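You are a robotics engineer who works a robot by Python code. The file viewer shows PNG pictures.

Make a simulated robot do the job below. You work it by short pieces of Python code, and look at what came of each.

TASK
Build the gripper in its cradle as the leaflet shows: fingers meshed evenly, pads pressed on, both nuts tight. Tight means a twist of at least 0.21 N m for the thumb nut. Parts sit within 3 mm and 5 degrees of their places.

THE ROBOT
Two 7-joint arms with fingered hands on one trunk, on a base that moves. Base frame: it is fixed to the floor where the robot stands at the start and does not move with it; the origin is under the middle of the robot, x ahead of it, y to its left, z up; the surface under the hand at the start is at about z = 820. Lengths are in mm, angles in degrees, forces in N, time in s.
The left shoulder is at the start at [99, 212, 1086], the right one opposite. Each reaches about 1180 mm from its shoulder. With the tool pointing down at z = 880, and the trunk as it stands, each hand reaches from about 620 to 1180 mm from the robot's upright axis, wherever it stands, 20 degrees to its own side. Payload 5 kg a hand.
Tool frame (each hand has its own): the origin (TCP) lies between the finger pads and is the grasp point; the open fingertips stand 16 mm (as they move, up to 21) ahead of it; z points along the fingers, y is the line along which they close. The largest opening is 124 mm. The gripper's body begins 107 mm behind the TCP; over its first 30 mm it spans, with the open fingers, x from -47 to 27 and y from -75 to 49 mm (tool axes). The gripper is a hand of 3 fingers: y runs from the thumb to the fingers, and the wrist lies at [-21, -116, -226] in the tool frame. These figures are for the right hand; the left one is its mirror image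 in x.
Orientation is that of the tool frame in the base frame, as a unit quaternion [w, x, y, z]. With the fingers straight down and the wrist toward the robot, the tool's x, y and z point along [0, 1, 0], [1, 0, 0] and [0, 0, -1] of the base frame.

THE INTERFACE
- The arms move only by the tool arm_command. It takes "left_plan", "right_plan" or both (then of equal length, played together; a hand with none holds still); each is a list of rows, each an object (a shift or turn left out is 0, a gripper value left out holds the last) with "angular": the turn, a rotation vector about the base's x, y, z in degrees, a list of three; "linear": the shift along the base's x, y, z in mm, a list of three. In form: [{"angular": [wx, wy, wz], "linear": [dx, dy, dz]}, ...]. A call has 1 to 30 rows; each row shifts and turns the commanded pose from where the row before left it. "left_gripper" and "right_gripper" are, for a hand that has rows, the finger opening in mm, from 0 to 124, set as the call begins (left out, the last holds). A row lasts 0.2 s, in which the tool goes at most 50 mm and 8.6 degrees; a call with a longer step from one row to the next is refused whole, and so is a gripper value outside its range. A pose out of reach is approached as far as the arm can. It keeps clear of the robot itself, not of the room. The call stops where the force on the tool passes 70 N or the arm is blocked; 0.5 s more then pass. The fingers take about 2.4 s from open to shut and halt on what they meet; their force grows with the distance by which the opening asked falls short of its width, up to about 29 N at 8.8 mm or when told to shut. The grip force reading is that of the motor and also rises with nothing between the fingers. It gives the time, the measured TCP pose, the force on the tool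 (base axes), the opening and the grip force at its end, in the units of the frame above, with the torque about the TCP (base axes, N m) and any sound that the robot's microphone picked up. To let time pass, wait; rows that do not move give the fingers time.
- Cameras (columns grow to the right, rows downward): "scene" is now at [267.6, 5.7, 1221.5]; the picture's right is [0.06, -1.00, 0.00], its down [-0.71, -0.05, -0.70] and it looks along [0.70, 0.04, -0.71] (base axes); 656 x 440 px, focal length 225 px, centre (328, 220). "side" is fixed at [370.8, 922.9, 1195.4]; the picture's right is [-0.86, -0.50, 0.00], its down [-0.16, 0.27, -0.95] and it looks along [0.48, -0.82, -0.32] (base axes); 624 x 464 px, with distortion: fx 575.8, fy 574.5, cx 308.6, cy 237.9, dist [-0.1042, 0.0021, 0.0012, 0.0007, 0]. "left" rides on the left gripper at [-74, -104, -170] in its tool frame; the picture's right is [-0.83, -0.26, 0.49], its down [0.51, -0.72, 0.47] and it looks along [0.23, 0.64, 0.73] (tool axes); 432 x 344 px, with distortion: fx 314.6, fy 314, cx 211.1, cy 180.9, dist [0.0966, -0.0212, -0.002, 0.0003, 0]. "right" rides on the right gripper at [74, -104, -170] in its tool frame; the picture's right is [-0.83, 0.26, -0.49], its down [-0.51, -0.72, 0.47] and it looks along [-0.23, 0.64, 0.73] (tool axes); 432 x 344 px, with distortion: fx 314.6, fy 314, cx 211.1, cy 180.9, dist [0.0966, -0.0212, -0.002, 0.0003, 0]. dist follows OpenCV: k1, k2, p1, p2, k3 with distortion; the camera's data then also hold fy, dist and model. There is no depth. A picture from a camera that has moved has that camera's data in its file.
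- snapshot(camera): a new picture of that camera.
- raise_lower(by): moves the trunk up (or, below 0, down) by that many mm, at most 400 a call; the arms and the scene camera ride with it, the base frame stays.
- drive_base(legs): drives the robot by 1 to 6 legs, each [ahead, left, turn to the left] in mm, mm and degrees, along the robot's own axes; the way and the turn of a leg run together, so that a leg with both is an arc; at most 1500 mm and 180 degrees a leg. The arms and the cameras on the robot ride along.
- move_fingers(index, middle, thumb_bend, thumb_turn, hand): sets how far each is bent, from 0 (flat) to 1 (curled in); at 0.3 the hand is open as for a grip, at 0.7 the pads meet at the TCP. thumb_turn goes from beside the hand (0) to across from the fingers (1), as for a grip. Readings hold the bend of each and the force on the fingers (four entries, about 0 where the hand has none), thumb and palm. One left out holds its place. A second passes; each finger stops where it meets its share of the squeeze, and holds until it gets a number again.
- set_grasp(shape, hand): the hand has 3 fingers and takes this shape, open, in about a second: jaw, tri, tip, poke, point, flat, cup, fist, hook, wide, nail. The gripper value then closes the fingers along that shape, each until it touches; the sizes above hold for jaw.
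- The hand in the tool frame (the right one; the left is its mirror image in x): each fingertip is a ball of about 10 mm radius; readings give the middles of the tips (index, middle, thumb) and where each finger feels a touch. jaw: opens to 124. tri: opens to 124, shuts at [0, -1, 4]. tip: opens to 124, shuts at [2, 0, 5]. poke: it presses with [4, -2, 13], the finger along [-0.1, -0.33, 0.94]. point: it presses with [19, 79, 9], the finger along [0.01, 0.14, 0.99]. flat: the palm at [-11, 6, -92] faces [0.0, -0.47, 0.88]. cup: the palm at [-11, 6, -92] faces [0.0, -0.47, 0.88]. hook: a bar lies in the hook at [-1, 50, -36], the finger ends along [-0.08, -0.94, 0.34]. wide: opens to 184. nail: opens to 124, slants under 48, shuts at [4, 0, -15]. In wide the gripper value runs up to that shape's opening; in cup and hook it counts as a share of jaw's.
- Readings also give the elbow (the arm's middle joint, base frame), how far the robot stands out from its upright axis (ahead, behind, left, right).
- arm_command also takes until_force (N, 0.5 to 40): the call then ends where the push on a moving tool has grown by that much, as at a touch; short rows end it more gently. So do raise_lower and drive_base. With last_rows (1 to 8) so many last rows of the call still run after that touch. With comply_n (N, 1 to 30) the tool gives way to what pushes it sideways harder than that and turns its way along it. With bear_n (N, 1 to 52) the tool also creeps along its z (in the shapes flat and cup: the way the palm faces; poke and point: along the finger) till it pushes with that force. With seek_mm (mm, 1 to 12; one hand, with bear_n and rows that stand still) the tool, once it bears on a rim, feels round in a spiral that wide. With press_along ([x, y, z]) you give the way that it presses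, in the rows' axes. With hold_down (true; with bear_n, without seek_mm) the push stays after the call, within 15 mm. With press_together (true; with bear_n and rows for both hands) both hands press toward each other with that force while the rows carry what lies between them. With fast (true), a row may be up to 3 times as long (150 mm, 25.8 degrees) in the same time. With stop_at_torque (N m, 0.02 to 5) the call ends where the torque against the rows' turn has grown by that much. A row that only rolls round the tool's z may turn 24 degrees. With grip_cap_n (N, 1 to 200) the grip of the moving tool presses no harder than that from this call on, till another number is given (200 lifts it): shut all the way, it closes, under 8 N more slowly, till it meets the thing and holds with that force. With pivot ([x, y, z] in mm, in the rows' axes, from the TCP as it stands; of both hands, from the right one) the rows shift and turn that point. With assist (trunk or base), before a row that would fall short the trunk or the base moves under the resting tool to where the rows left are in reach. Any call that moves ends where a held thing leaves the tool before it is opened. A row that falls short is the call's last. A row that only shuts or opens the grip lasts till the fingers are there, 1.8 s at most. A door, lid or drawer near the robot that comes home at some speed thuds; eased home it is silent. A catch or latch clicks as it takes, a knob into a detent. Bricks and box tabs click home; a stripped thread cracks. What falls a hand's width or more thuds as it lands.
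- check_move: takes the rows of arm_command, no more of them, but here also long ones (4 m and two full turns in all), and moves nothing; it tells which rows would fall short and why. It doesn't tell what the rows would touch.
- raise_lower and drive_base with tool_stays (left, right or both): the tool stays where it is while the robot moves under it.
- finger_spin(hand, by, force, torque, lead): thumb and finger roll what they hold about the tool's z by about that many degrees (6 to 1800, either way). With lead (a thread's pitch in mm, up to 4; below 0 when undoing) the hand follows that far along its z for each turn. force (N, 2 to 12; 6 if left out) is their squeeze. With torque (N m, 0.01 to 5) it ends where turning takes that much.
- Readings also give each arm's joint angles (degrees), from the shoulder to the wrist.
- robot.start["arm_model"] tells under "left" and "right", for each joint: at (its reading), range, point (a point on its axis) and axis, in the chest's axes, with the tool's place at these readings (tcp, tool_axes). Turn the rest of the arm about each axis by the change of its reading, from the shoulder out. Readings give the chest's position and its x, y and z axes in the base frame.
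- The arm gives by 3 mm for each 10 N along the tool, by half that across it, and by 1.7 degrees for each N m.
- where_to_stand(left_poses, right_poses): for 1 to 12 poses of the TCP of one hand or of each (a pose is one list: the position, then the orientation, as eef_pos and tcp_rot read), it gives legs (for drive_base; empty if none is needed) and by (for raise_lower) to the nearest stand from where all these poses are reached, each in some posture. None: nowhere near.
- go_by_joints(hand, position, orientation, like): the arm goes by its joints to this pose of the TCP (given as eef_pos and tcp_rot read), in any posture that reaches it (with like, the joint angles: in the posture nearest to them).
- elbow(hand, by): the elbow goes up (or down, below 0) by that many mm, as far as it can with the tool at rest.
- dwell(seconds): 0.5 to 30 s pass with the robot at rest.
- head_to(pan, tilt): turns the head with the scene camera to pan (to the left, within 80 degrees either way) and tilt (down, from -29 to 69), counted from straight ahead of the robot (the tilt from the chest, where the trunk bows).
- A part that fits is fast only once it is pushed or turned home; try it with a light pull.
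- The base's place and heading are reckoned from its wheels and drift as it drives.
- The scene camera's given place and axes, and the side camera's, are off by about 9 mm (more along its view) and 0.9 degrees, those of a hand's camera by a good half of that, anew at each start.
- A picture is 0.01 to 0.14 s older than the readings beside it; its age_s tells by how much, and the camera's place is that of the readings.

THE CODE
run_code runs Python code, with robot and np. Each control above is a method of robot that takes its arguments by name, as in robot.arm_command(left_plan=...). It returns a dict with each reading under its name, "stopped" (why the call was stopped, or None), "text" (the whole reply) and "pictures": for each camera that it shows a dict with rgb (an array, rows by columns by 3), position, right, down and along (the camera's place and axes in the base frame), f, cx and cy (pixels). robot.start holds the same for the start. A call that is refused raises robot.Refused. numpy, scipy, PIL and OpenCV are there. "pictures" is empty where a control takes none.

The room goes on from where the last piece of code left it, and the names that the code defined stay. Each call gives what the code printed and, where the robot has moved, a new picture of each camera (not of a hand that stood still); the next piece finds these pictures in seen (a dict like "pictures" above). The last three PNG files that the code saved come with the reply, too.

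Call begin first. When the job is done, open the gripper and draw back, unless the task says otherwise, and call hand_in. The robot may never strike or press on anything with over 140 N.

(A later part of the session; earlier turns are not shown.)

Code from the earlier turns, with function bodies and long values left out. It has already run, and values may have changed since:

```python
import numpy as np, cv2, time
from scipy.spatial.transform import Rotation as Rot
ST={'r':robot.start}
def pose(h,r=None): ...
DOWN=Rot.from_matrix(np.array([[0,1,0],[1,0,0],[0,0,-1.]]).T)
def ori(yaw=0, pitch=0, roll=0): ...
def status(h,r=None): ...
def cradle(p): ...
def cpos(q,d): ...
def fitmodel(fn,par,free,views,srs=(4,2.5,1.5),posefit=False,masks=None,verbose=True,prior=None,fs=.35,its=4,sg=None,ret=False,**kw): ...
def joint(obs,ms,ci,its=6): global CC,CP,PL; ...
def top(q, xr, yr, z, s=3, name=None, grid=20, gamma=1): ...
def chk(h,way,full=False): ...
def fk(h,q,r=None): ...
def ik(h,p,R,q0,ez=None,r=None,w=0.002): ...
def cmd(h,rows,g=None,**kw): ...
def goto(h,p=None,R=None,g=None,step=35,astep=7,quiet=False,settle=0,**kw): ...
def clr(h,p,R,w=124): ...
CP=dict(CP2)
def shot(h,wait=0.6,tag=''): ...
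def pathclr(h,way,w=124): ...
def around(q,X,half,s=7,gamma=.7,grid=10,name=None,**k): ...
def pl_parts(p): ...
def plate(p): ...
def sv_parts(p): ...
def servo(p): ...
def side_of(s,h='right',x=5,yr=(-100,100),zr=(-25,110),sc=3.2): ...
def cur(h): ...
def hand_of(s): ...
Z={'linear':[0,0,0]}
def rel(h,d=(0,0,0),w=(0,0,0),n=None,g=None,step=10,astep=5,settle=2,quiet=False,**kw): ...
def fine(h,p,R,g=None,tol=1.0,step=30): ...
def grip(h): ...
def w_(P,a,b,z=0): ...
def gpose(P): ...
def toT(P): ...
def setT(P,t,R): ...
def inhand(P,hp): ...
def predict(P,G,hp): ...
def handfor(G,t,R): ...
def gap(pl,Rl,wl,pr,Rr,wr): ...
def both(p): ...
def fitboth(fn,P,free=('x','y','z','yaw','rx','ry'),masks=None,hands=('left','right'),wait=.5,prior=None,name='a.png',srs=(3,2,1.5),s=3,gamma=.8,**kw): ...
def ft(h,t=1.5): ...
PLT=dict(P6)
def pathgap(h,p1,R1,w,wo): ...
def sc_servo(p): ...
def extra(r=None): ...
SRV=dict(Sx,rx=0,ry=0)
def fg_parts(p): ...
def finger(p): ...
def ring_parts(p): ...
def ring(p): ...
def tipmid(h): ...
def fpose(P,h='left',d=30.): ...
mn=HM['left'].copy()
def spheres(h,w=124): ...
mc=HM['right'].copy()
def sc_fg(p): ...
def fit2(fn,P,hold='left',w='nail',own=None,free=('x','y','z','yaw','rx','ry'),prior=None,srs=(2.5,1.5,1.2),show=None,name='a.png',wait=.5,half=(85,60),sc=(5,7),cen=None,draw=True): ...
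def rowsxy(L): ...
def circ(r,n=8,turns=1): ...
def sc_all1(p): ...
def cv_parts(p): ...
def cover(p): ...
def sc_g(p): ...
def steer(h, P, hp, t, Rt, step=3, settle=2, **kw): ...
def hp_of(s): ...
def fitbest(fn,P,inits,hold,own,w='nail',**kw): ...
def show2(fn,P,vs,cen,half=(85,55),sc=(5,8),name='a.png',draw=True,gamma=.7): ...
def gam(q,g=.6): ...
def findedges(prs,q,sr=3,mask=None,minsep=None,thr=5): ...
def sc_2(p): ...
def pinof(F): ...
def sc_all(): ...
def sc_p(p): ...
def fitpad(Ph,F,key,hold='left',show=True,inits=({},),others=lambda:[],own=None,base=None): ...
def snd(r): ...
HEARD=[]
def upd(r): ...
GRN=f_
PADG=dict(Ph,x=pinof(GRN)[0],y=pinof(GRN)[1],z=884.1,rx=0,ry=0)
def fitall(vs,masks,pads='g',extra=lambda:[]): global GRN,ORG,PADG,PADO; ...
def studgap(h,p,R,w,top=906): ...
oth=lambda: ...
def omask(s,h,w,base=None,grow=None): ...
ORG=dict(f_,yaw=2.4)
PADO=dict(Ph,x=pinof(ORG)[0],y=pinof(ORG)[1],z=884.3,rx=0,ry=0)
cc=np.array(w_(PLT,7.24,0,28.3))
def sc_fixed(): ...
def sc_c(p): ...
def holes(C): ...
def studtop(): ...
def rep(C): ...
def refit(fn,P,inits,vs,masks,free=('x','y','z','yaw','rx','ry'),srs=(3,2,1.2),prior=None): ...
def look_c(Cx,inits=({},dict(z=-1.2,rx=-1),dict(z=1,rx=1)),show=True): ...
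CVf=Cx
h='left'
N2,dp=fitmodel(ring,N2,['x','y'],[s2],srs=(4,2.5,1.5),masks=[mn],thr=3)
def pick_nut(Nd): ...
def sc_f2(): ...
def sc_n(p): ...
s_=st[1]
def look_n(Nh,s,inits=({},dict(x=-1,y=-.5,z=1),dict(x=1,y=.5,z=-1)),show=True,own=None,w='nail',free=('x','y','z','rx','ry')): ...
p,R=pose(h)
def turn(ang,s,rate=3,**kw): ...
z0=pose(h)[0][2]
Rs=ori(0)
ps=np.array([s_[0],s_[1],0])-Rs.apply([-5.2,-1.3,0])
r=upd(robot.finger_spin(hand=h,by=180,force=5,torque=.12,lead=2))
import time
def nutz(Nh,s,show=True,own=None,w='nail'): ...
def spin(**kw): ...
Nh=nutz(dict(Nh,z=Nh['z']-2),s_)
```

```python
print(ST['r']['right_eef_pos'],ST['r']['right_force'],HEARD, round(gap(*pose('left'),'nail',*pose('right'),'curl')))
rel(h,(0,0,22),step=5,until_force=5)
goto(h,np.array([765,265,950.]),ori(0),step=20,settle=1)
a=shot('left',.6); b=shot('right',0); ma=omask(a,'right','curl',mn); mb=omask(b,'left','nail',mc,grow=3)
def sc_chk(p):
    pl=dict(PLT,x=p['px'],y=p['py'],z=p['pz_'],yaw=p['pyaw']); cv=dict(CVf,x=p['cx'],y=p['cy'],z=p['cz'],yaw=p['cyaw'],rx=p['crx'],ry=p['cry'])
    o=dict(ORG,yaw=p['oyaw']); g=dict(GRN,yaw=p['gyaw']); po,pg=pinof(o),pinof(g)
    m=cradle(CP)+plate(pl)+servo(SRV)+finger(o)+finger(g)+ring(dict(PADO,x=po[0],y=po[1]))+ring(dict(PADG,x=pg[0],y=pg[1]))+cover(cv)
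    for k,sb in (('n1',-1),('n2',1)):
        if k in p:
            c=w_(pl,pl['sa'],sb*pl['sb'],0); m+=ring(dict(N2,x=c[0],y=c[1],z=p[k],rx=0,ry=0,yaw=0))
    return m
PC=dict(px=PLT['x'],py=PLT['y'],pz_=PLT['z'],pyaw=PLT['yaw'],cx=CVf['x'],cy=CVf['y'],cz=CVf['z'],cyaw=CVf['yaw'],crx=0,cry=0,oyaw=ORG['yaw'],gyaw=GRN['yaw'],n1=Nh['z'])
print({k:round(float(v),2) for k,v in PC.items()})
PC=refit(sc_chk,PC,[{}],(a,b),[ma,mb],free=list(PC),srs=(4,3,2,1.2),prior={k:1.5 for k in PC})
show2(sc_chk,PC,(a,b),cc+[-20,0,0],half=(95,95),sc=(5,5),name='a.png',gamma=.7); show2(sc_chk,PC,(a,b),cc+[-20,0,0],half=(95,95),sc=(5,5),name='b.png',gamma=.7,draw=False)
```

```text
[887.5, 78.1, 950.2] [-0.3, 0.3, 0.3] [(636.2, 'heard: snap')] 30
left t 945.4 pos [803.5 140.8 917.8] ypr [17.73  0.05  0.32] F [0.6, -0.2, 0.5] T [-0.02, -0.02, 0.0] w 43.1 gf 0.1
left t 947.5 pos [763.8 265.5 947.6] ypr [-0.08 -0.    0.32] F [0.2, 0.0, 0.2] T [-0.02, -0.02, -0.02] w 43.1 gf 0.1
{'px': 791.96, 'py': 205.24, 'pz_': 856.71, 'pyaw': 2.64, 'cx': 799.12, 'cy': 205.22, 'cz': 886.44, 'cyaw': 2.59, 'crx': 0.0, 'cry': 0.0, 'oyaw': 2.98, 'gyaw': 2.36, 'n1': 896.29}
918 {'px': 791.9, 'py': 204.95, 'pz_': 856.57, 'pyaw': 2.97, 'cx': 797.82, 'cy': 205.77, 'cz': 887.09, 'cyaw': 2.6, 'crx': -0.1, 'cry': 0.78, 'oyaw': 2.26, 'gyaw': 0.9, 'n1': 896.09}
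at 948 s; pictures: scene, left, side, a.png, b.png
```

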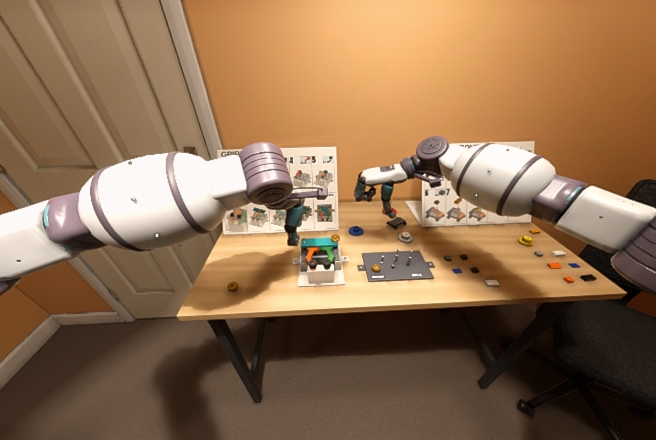

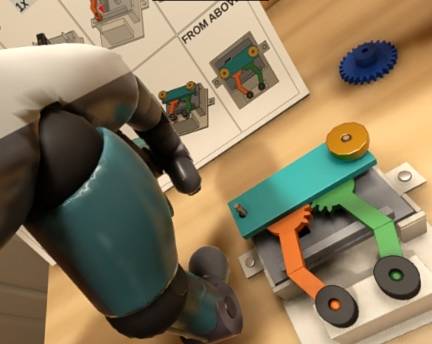

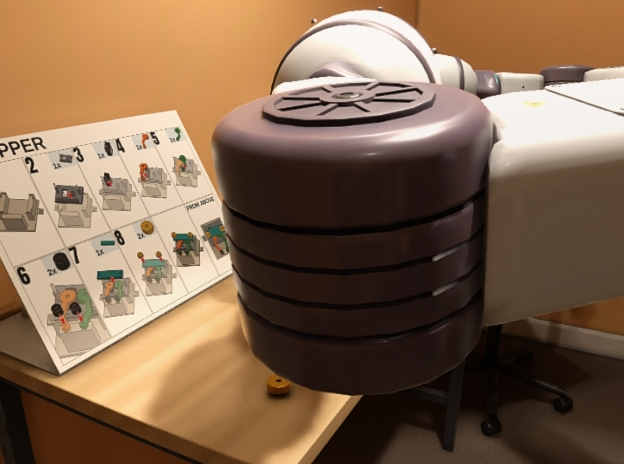

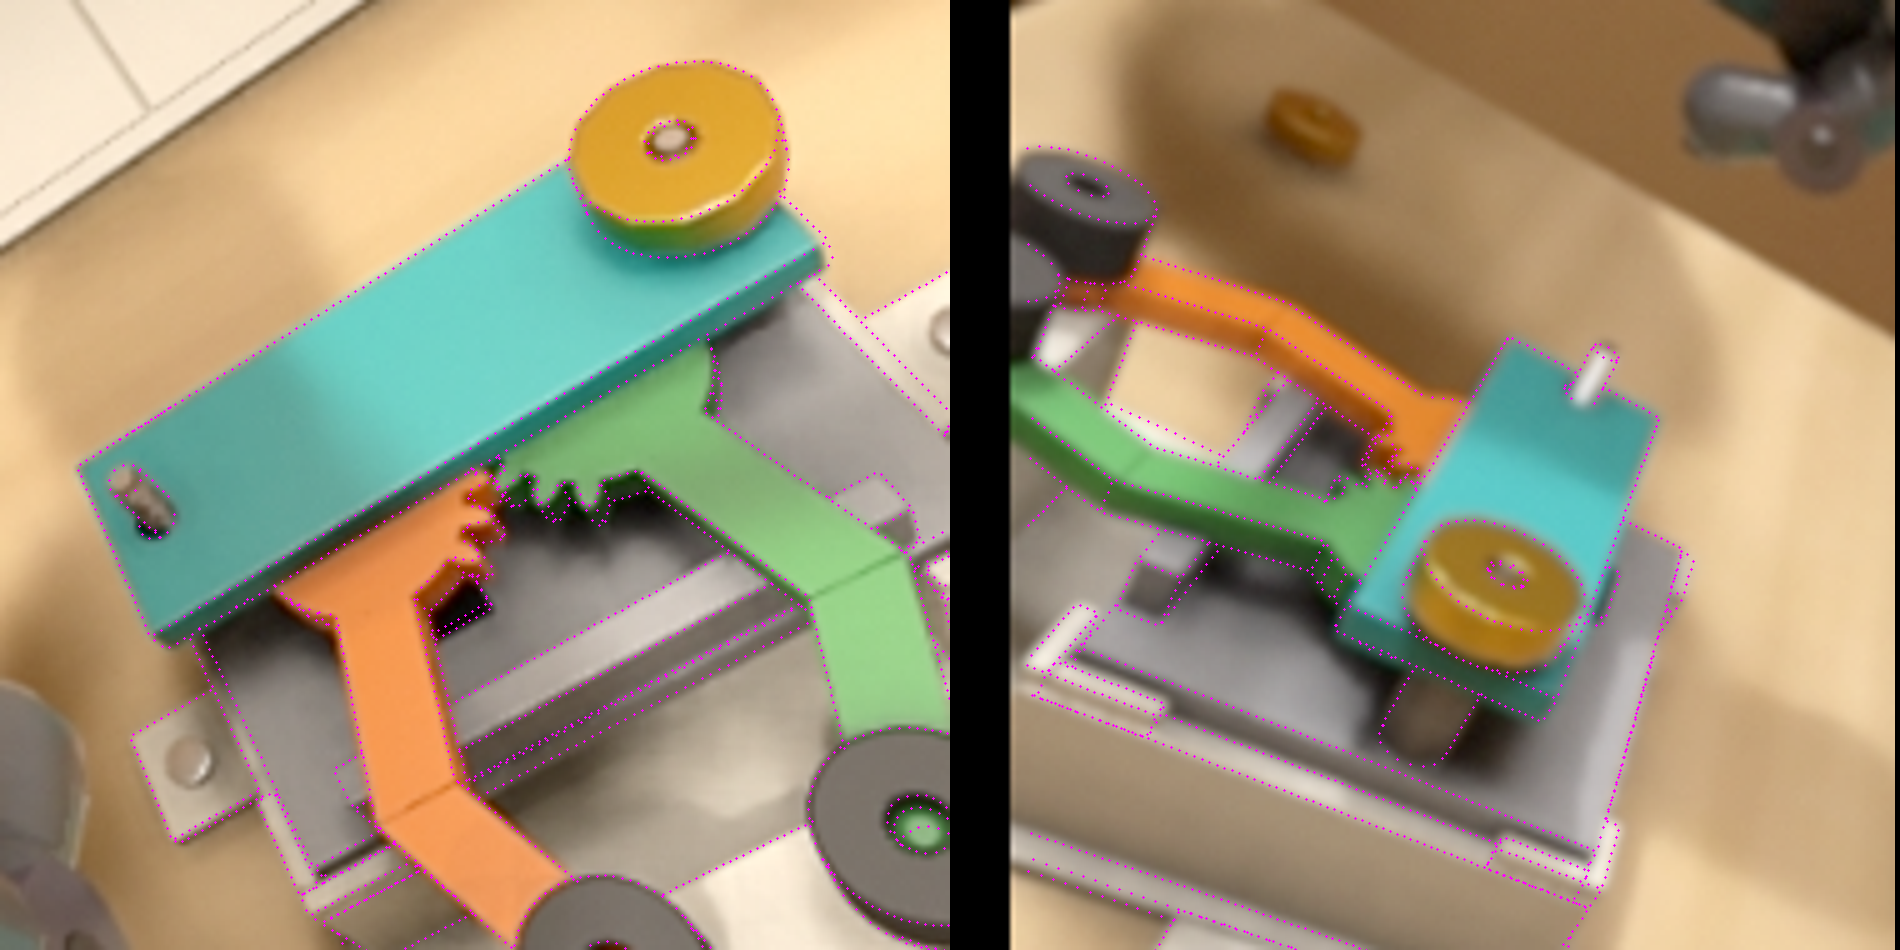

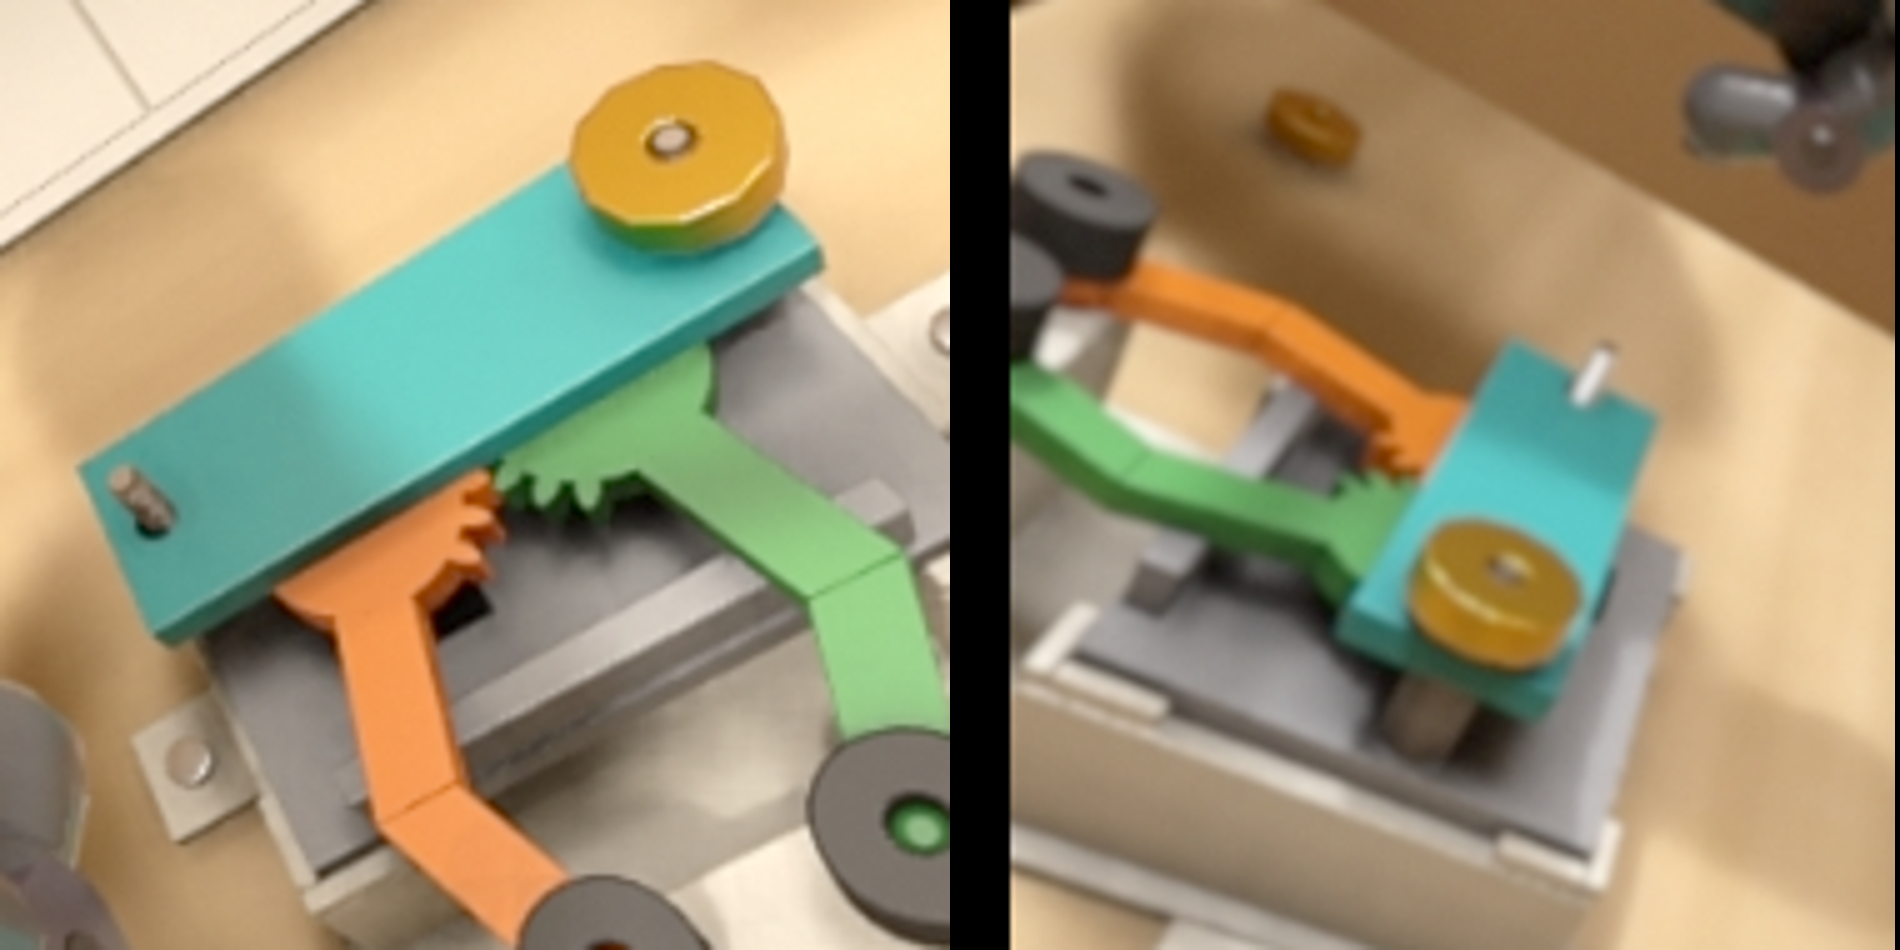

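```python
PLT=dict(PLT,x=PC['px'],y=PC['py'],yaw=(PC['pyaw']+PLT['yaw'])/2); CVf=dict(CVf,x=PC['cx'],y=PC['cy'],z=886.7,yaw=PC['cyaw'],rx=0,ry=.5)
ORG=dict(ORG,yaw=PC['oyaw']); GRN=dict(GRN,yaw=PC['gyaw']); PADO.update(x=pinof(ORG)[0],y=pinof(ORG)[1]); PADG.update(x=pinof(GRN)[0],y=pinof(GRN)[1])
st=studtop(); s_=st[1]; print(st); Nh=dict(Nh,z=896.1)
IH=np.array([-5.0,-1.2,0])
def hpos(s,yaw,z): R=ori(yaw); p=np.array([s[0],s[1],0])-R.apply(IH); p[2]=z; return p,R
Y0,Y1=10,-80
print([round(gap(*hpos(s_,y,888),'nail',*pose('right'),'curl')) for y in range(Y0,Y1-1,-15)])
chk(h,[hpos(s_,y,z) for y,z in[(Y0,925)]+[(y,888) for y in range(Y0,Y1-1,-15)]])
goto(h,*hpos(s_,Y0,925),g=38,step=20); fine(h,*hpos(s_,Y0,905),step=8); goto(h,*hpos(s_,Y0,889),step=4,settle=2,until_force=4)
Nh=nutz(Nh,s_,show=False)
cmd(h,[Z]*6,g=0,grip_cap_n=8); status(h); grip(h)
for k in range(3):
    r=turn(-30,s_,rate=4,stop_at_torque=.12,settle=3); status(h); grip(h)
    if r['stopped']: break
Nh=nutz(Nh,s_)
```

```text
[array([796.84, 252.13, 906.08]), array([801.43, 158.49, 906.08])]
[46, 41, 39, 38, 37, 32, 31]
left every row is in reach
left t 949.8 pos [801.9 161.7 926.4] ypr [9.98 0.03 0.32] F [-0.2, 0.4, -1.0] T [0.03, 0.05, 0.03] w 39.4 gf 0.0
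left t 951.9 pos [801.1 164.  905.3] ypr [9.82 0.09 0.07] F [-0.1, -0.3, 0.0] T [-0.01, -0.01, 0.0] w 39.4 gf 0.1
left t 953.5 pos [802.3 164.2 887.7] ypr [9.82 0.09 0.07] F [0.4, 0.0, -0.4] T [-0.02, -0.02, -0.03] w 39.4 gf 0.1
415 {'x': 801.41, 'y': 158.47, 'z': 897.69}
415 {'x': 801.4, 'y': 158.48, 'z': 897.68}
415 {'x': 801.4, 'y': 158.47, 'z': 897.69}
   gap to cover 5.14 inhand [ -4.86  -0.9  -10.49]
left t 956.4 pos [802.4 164.3 887.6] ypr [9.98 0.09 0.07] F [-0.1, -0.4, 0.1] T [0.01, -0.03, 0.04] w 21.4 gf 8.2
left w 21.4 gf 8.2 ff [6.8, 0.0, 0.0, 0.0, 6.4, 0.0] tips [[-5.5, 18.7, -15.2], [12.1, -3.7, -70.4], [-3.4, -22.5, -17.2]] ['left_touch: [[-6.3, 11.7, -14.4], -, [-1.0, -14.1, -17.1]]']
left t 958.7 pos [804.4 162.7 888.2] ypr [-19.7  -0.    0. ] F [-0.5, -0.3, -0.4] T [-0.01, -0.01, 0.03] w 21.4 gf 8.4
left w 21.4 gf 8.4 ff [6.5, 0.0, 0.0, 0.0, 6.8, 0.0] tips [[-5.5, 18.7, -15.2], [11.9, -1.7, -71.3], [-3.4, -22.5, -17.2]] ['left_touch: [[-5.4, 11.8, -14.8], -, [-1.9, -14.8, -17.6]]']
left t 961.0 pos [804.7 159.2 887.3] ypr [-49.76   0.14  -0.29] F [0.2, 1.5, -0.9] T [-0.06, 0.04, 0.0] w 21.3 gf 8.1
left w 21.3 gf 8.1 ff [6.4, 0.0, 0.1, 0.0, 7.6, 0.1] tips [[-5.5, 18.7, -15.2], [11.9, -1.7, -71.3], [-3.4, -22.5, -17.2]] ['left_touch: [[-5.2, 12.1, -15.0], -, [-2.9, -14.6, -16.7]]']
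left t 963.3 pos [805.  157.4 887.3] ypr [-79.79   0.35   0.08] F [2.7, 0.1, -0.1] T [-0.04, 0.06, -0.02] w 21.0 gf 7.6
left w 21.0 gf 7.6 ff [7.1, 0.0, 0.1, 0.0, 6.3, 0.0] tips [[-5.5, 18.7, -15.2], [11.9, -1.7, -71.3], [-2.8, -21.9, -17.3]] ['left_touch: [[-5.2, 12.2, -14.4], -, [-3.3, -14.0, -16.3]]']
611 {'x': 801.42, 'y': 158.49, 'z': 897.08}
611 {'x': 801.43, 'y': 158.49, 'z': 897.07}
611 {'x': 801.42, 'y': 158.5, 'z': 897.08}
   gap to cover 4.52 inhand [-3.27 -1.13 -9.71]
at 964 s; pictures: scene, left, side, a.png, b.png
```

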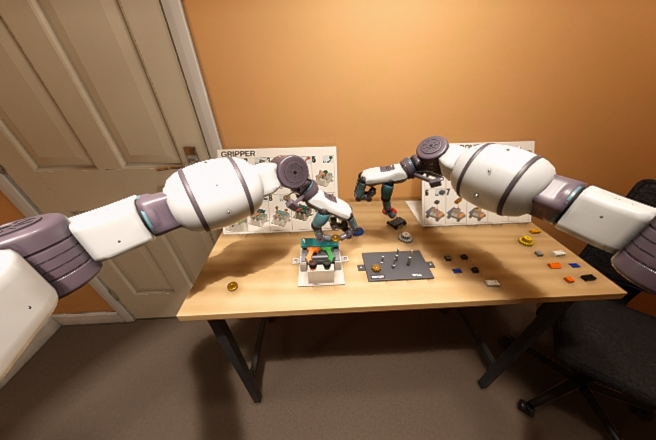

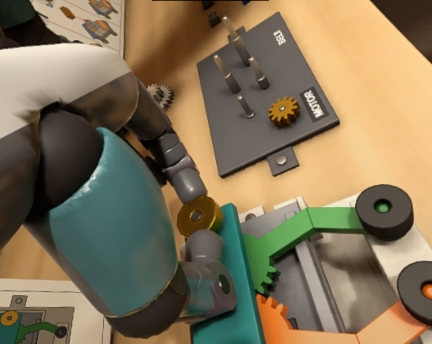

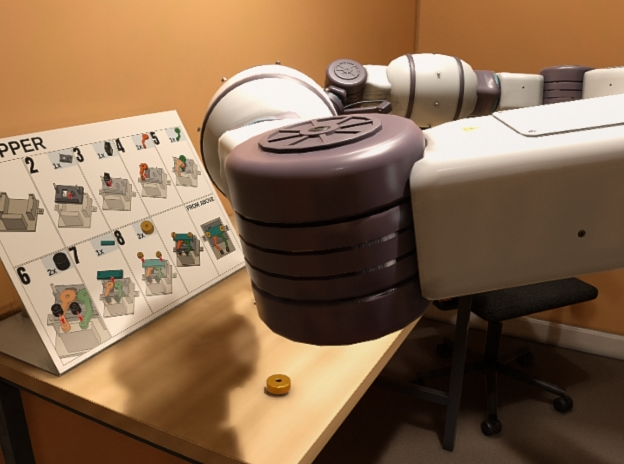

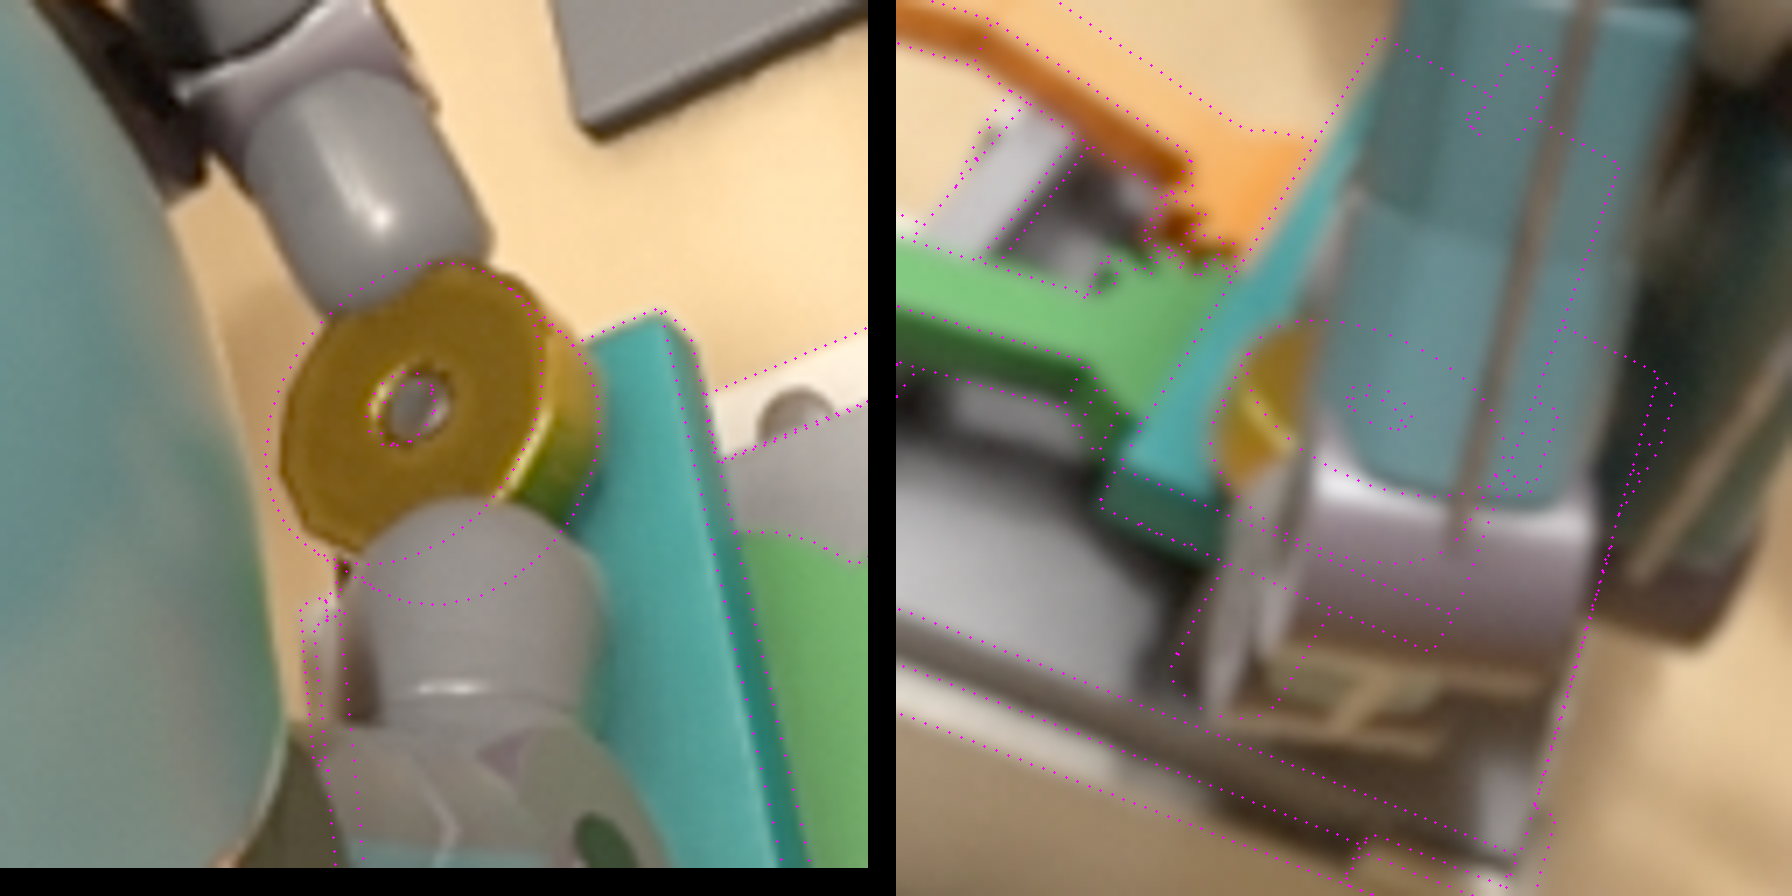

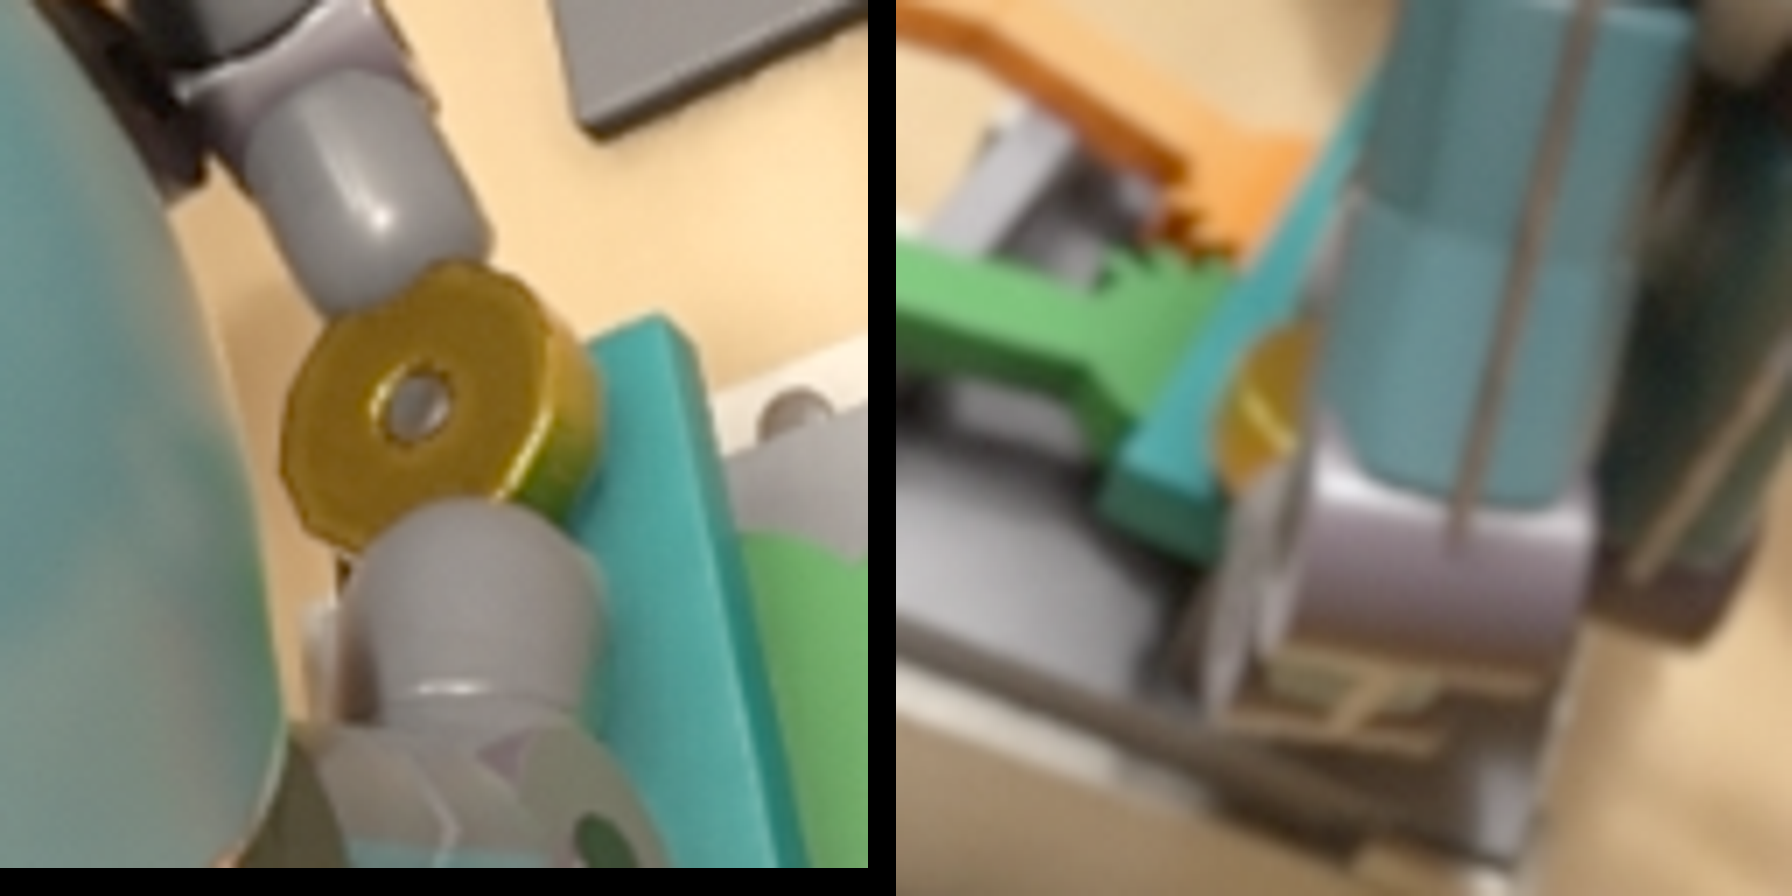

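```python
def turn2(ang,rate=4,settle=2,**kw):
    p,R=pose(h); n=int(np.ceil(abs(ang)/rate)); v=R.apply([-4.5,-1.3,0])
    return cmd(h,[{'angular':[0,0,ang/n]}]*n+[Z]*settle,pivot=[float(v[0]),float(v[1]),0.],**kw)
def regrip(s,yaw,z,cap=8):
    cmd(h,[Z]*3,g=38)
    p,R=pose(h); y0=(R*DOWN.inv()).as_euler('ZYX',degrees=True)[0]
    n=int(max(1,np.ceil(abs(yaw-y0)/8))); rows=[]; p0,R0=p,R
    for k in range(1,n+1):
        p1,R1=hpos(s,y0+(yaw-y0)*k/n,z+(1.0 if k<n-1 else 0)); rows.append({'linear':[float(a) for a in p1-p0],'angular':[float(a) for a in (R1*R0.inv()).as_rotvec(degrees=True)]}); p0,R0=p1,R1
    r=cmd(h,rows+[Z]*3)
    assert not r['stopped']
    r=cmd(h,[Z]*5,g=0,grip_cap_n=cap); return r
def strokes(s,n,z,ang=-90,tq=.1,y0=None):
    y0=Y0 if y0 is None else y0
    for k in range(n):
        r=regrip(s,y0,z); w=r['left_width']; 
        if not (19<w<24.5): print('odd grip'); status(h); grip(h); return 'odd'
        r=turn2(ang,rate=4.5,stop_at_torque=tq); status(h)
        if r['stopped']: grip(h); return 'stop'
    return 'ok'
print(strokes(s_,5,888.0))
cmd(h,[Z]*3,g=38); goto(h,*hpos(s_,-10,889),step=3,settle=2); Nh=nutz(dict(Nh,z=895),s_)
```

```text
odd grip
left t 970.4 pos [802.6 163.  887.1] ypr [ 9.82 -0.35 -0.3 ] F [0.0, -0.3, -0.7] T [0.01, 0.02, -0.02] w 28.4 gf 8.0
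left w 28.4 gf 8.0 ff [7.6, 0.0, 0.0, 0.1, 7.2, 0.0] tips [[-3.6, 24.1, -14.4], [13.2, -4.4, -70.1], [-2.9, -26.2, -16.3]] ['left_touch: [[1.5, 17.5, -5.1], -, [-6.3, -18.8, -6.5]]']
odd
left t 973.1 pos [801.8 163.8 889.4] ypr [-9.98 -0.04  0.48] F [1.1, -0.6, -0.4] T [0.01, 0.03, -0.01] w 37.3 gf 0.1
399 {'x': 801.39, 'y': 158.5, 'z': 897.09}
398 {'x': 801.4, 'y': 158.5, 'z': 897.08}
400 {'x': 801.39, 'y': 158.5, 'z': 897.09}
   gap to cover 4.54 inhand [-5.58 -0.25 -7.8 ]
at 974 s; pictures: scene, left, side, a.png, b.png
```

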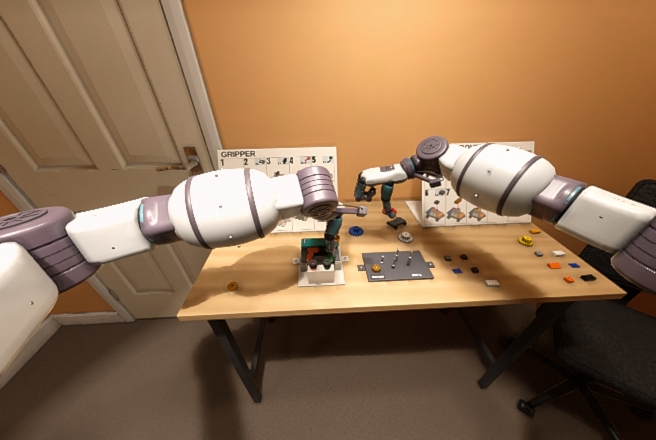

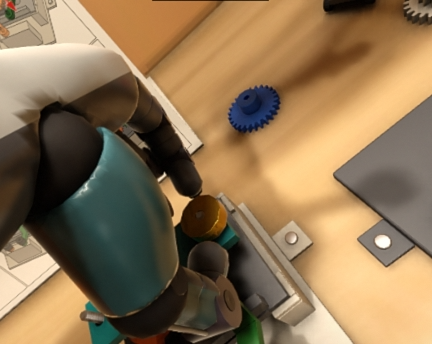

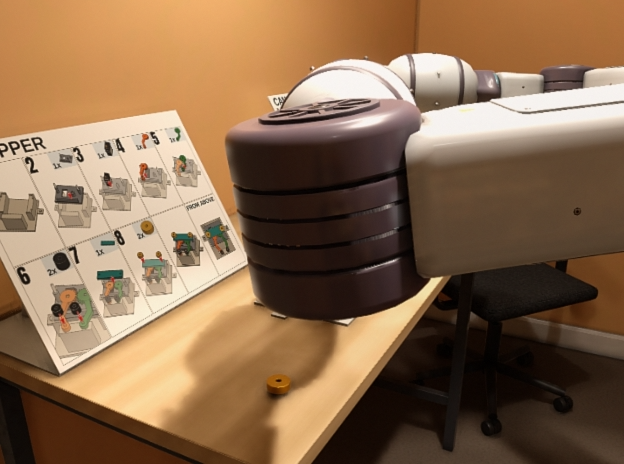

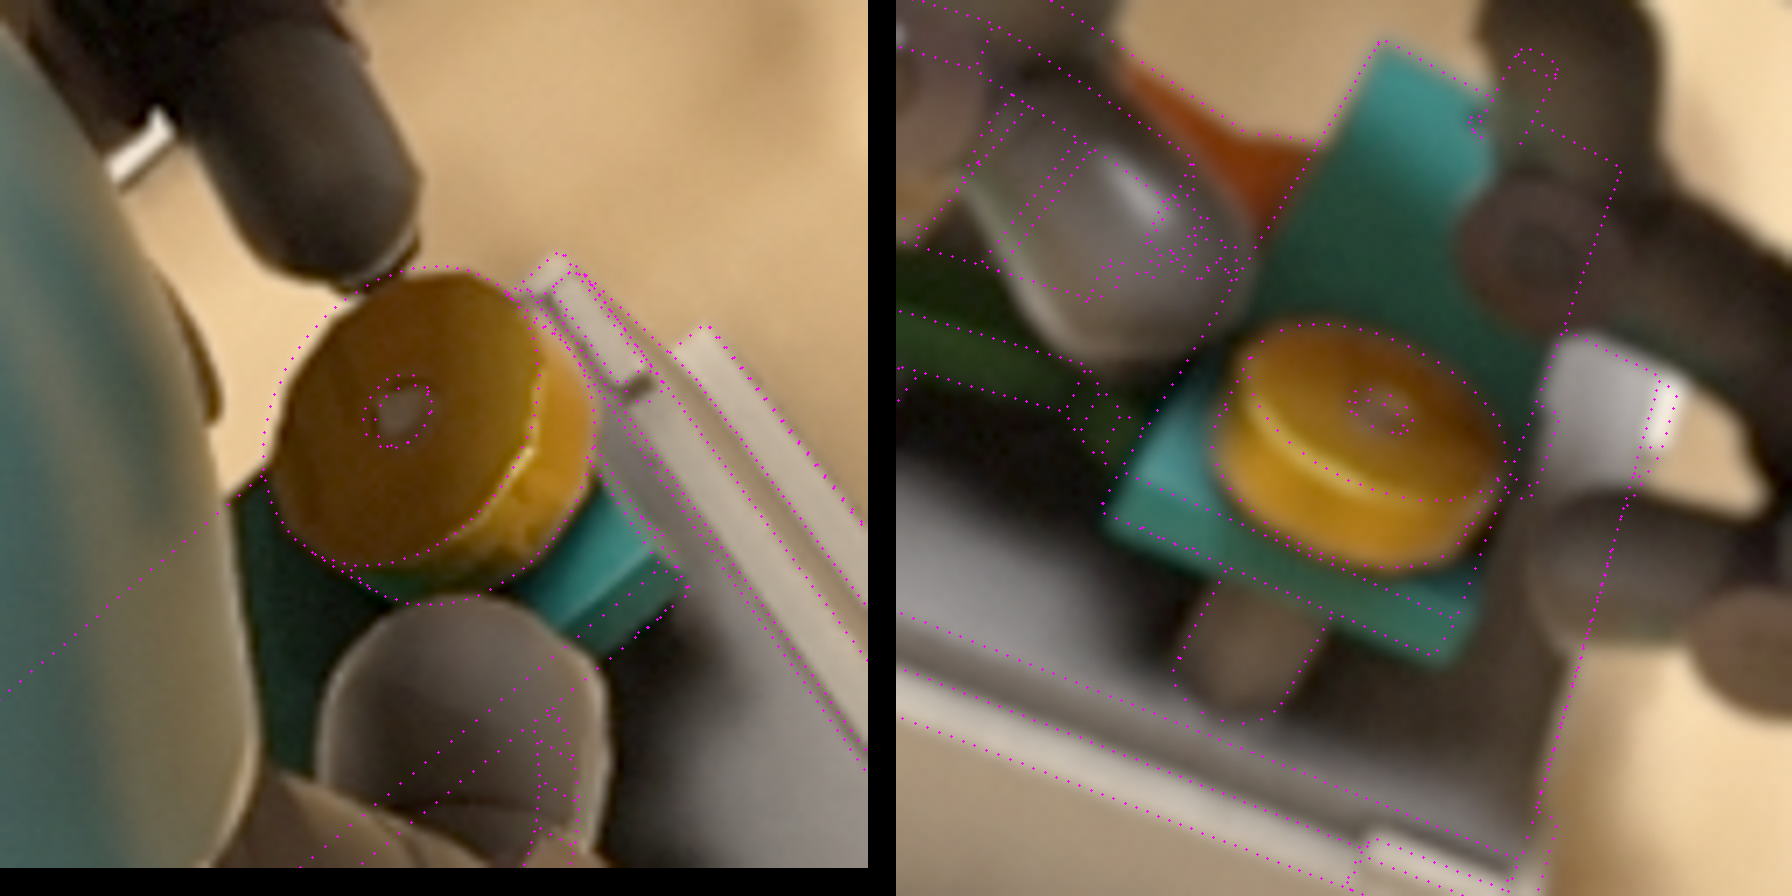

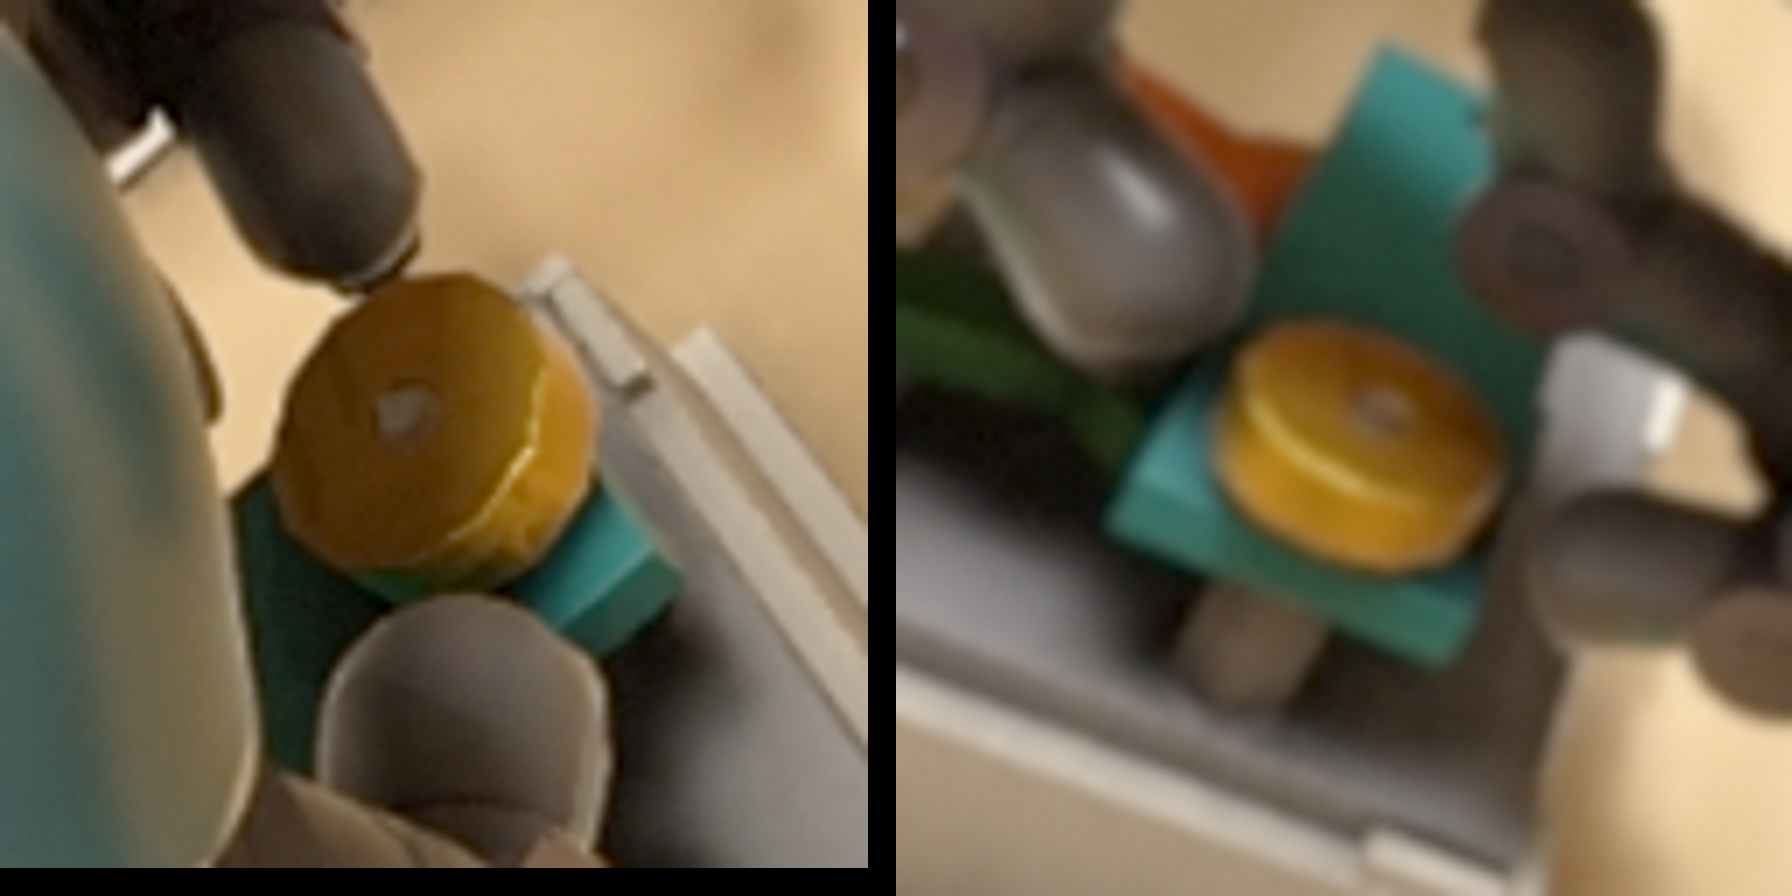

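```python
def regrip(s,yaw,z,cap=8,op=34):
    cmd(h,[Z]*3,g=op)
    p,R=pose(h); y0=(R*DOWN.inv()).as_euler('ZYX',degrees=True)[0]
    n=int(max(1,np.ceil(abs(yaw-y0)/8))); rows=[]; p0,R0=p,R
    for k in range(1,n+1):
        p1,R1=hpos(s,y0+(yaw-y0)*k/n,z+(1.0 if k<n-1 else 0)); rows.append({'linear':[float(a) for a in p1-p0],'angular':[float(a) for a in (R1*R0.inv()).as_rotvec(degrees=True)]}); p0,R0=p1,R1
    r=cmd(h,rows+[Z]*3)
    assert not r['stopped']
    r=cmd(h,[Z]*5,g=0,grip_cap_n=cap); return r
IH=np.array([-4.6,-1.0,0])
print(strokes(s_,5,889.5)); grip(h)
cmd(h,[Z]*3,g=34); goto(h,*hpos(s_,-10,890),step=3,settle=2); Nh=nutz(dict(Nh,z=895.5),s_)
```

```text
left t 982.2 pos [806.7 157.2 888.9] ypr [-80.02   0.24   0.09] F [0.1, -0.3, 0.7] T [-0.04, -0.01, 0.08] w 20.3 gf 8.8
STOPPED: stopped in row 18 (left hand): the torque grew by the amount asked; the commanded pose is now the measured one
left t 995.5 pos [805.6 160.6 890.5] ypr [-67.16  -0.05  -0.22] F [1.6, -0.3, 0.9] T [0.01, -0.01, 0.11] w 20.1 gf 7.9
left w 20.1 gf 7.9 ff [7.1, 0.0, 0.0, 0.0, 5.9, 0.0] tips [[-5.1, 19.0, -14.3], [12.8, -3.3, -70.5], [-4.2, -23.3, -15.8]] ['left_touch: [[-5.3, 12.3, -14.2], -, [-3.0, -13.9, -14.7]]']
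stop
left w 20.1 gf 7.9 ff [7.1, 0.0, 0.0, 0.0, 5.9, 0.0] tips [[-5.1, 19.0, -14.3], [12.8, -3.3, -70.5], [-4.2, -23.3, -15.8]] ['left_touch: [[-5.3, 12.3, -14.2], -, [-3.0, -13.9, -14.7]]']
left t 999.4 pos [805.1 160.7 890.1] ypr [-9.66 -0.15 -0.18] F [0.4, 0.0, -0.1] T [-0.01, 0.01, 0.01] w 35.1 gf 0.1
402 {'x': 801.38, 'y': 158.49, 'z': 896.89}
402 {'x': 801.38, 'y': 158.51, 'z': 896.9}
401 {'x': 801.38, 'y': 158.49, 'z': 896.89}
   gap to cover 4.34 inhand [-2.92 -2.66 -6.09]
at 1000 s; pictures: scene, left, side, a.png, b.png
```

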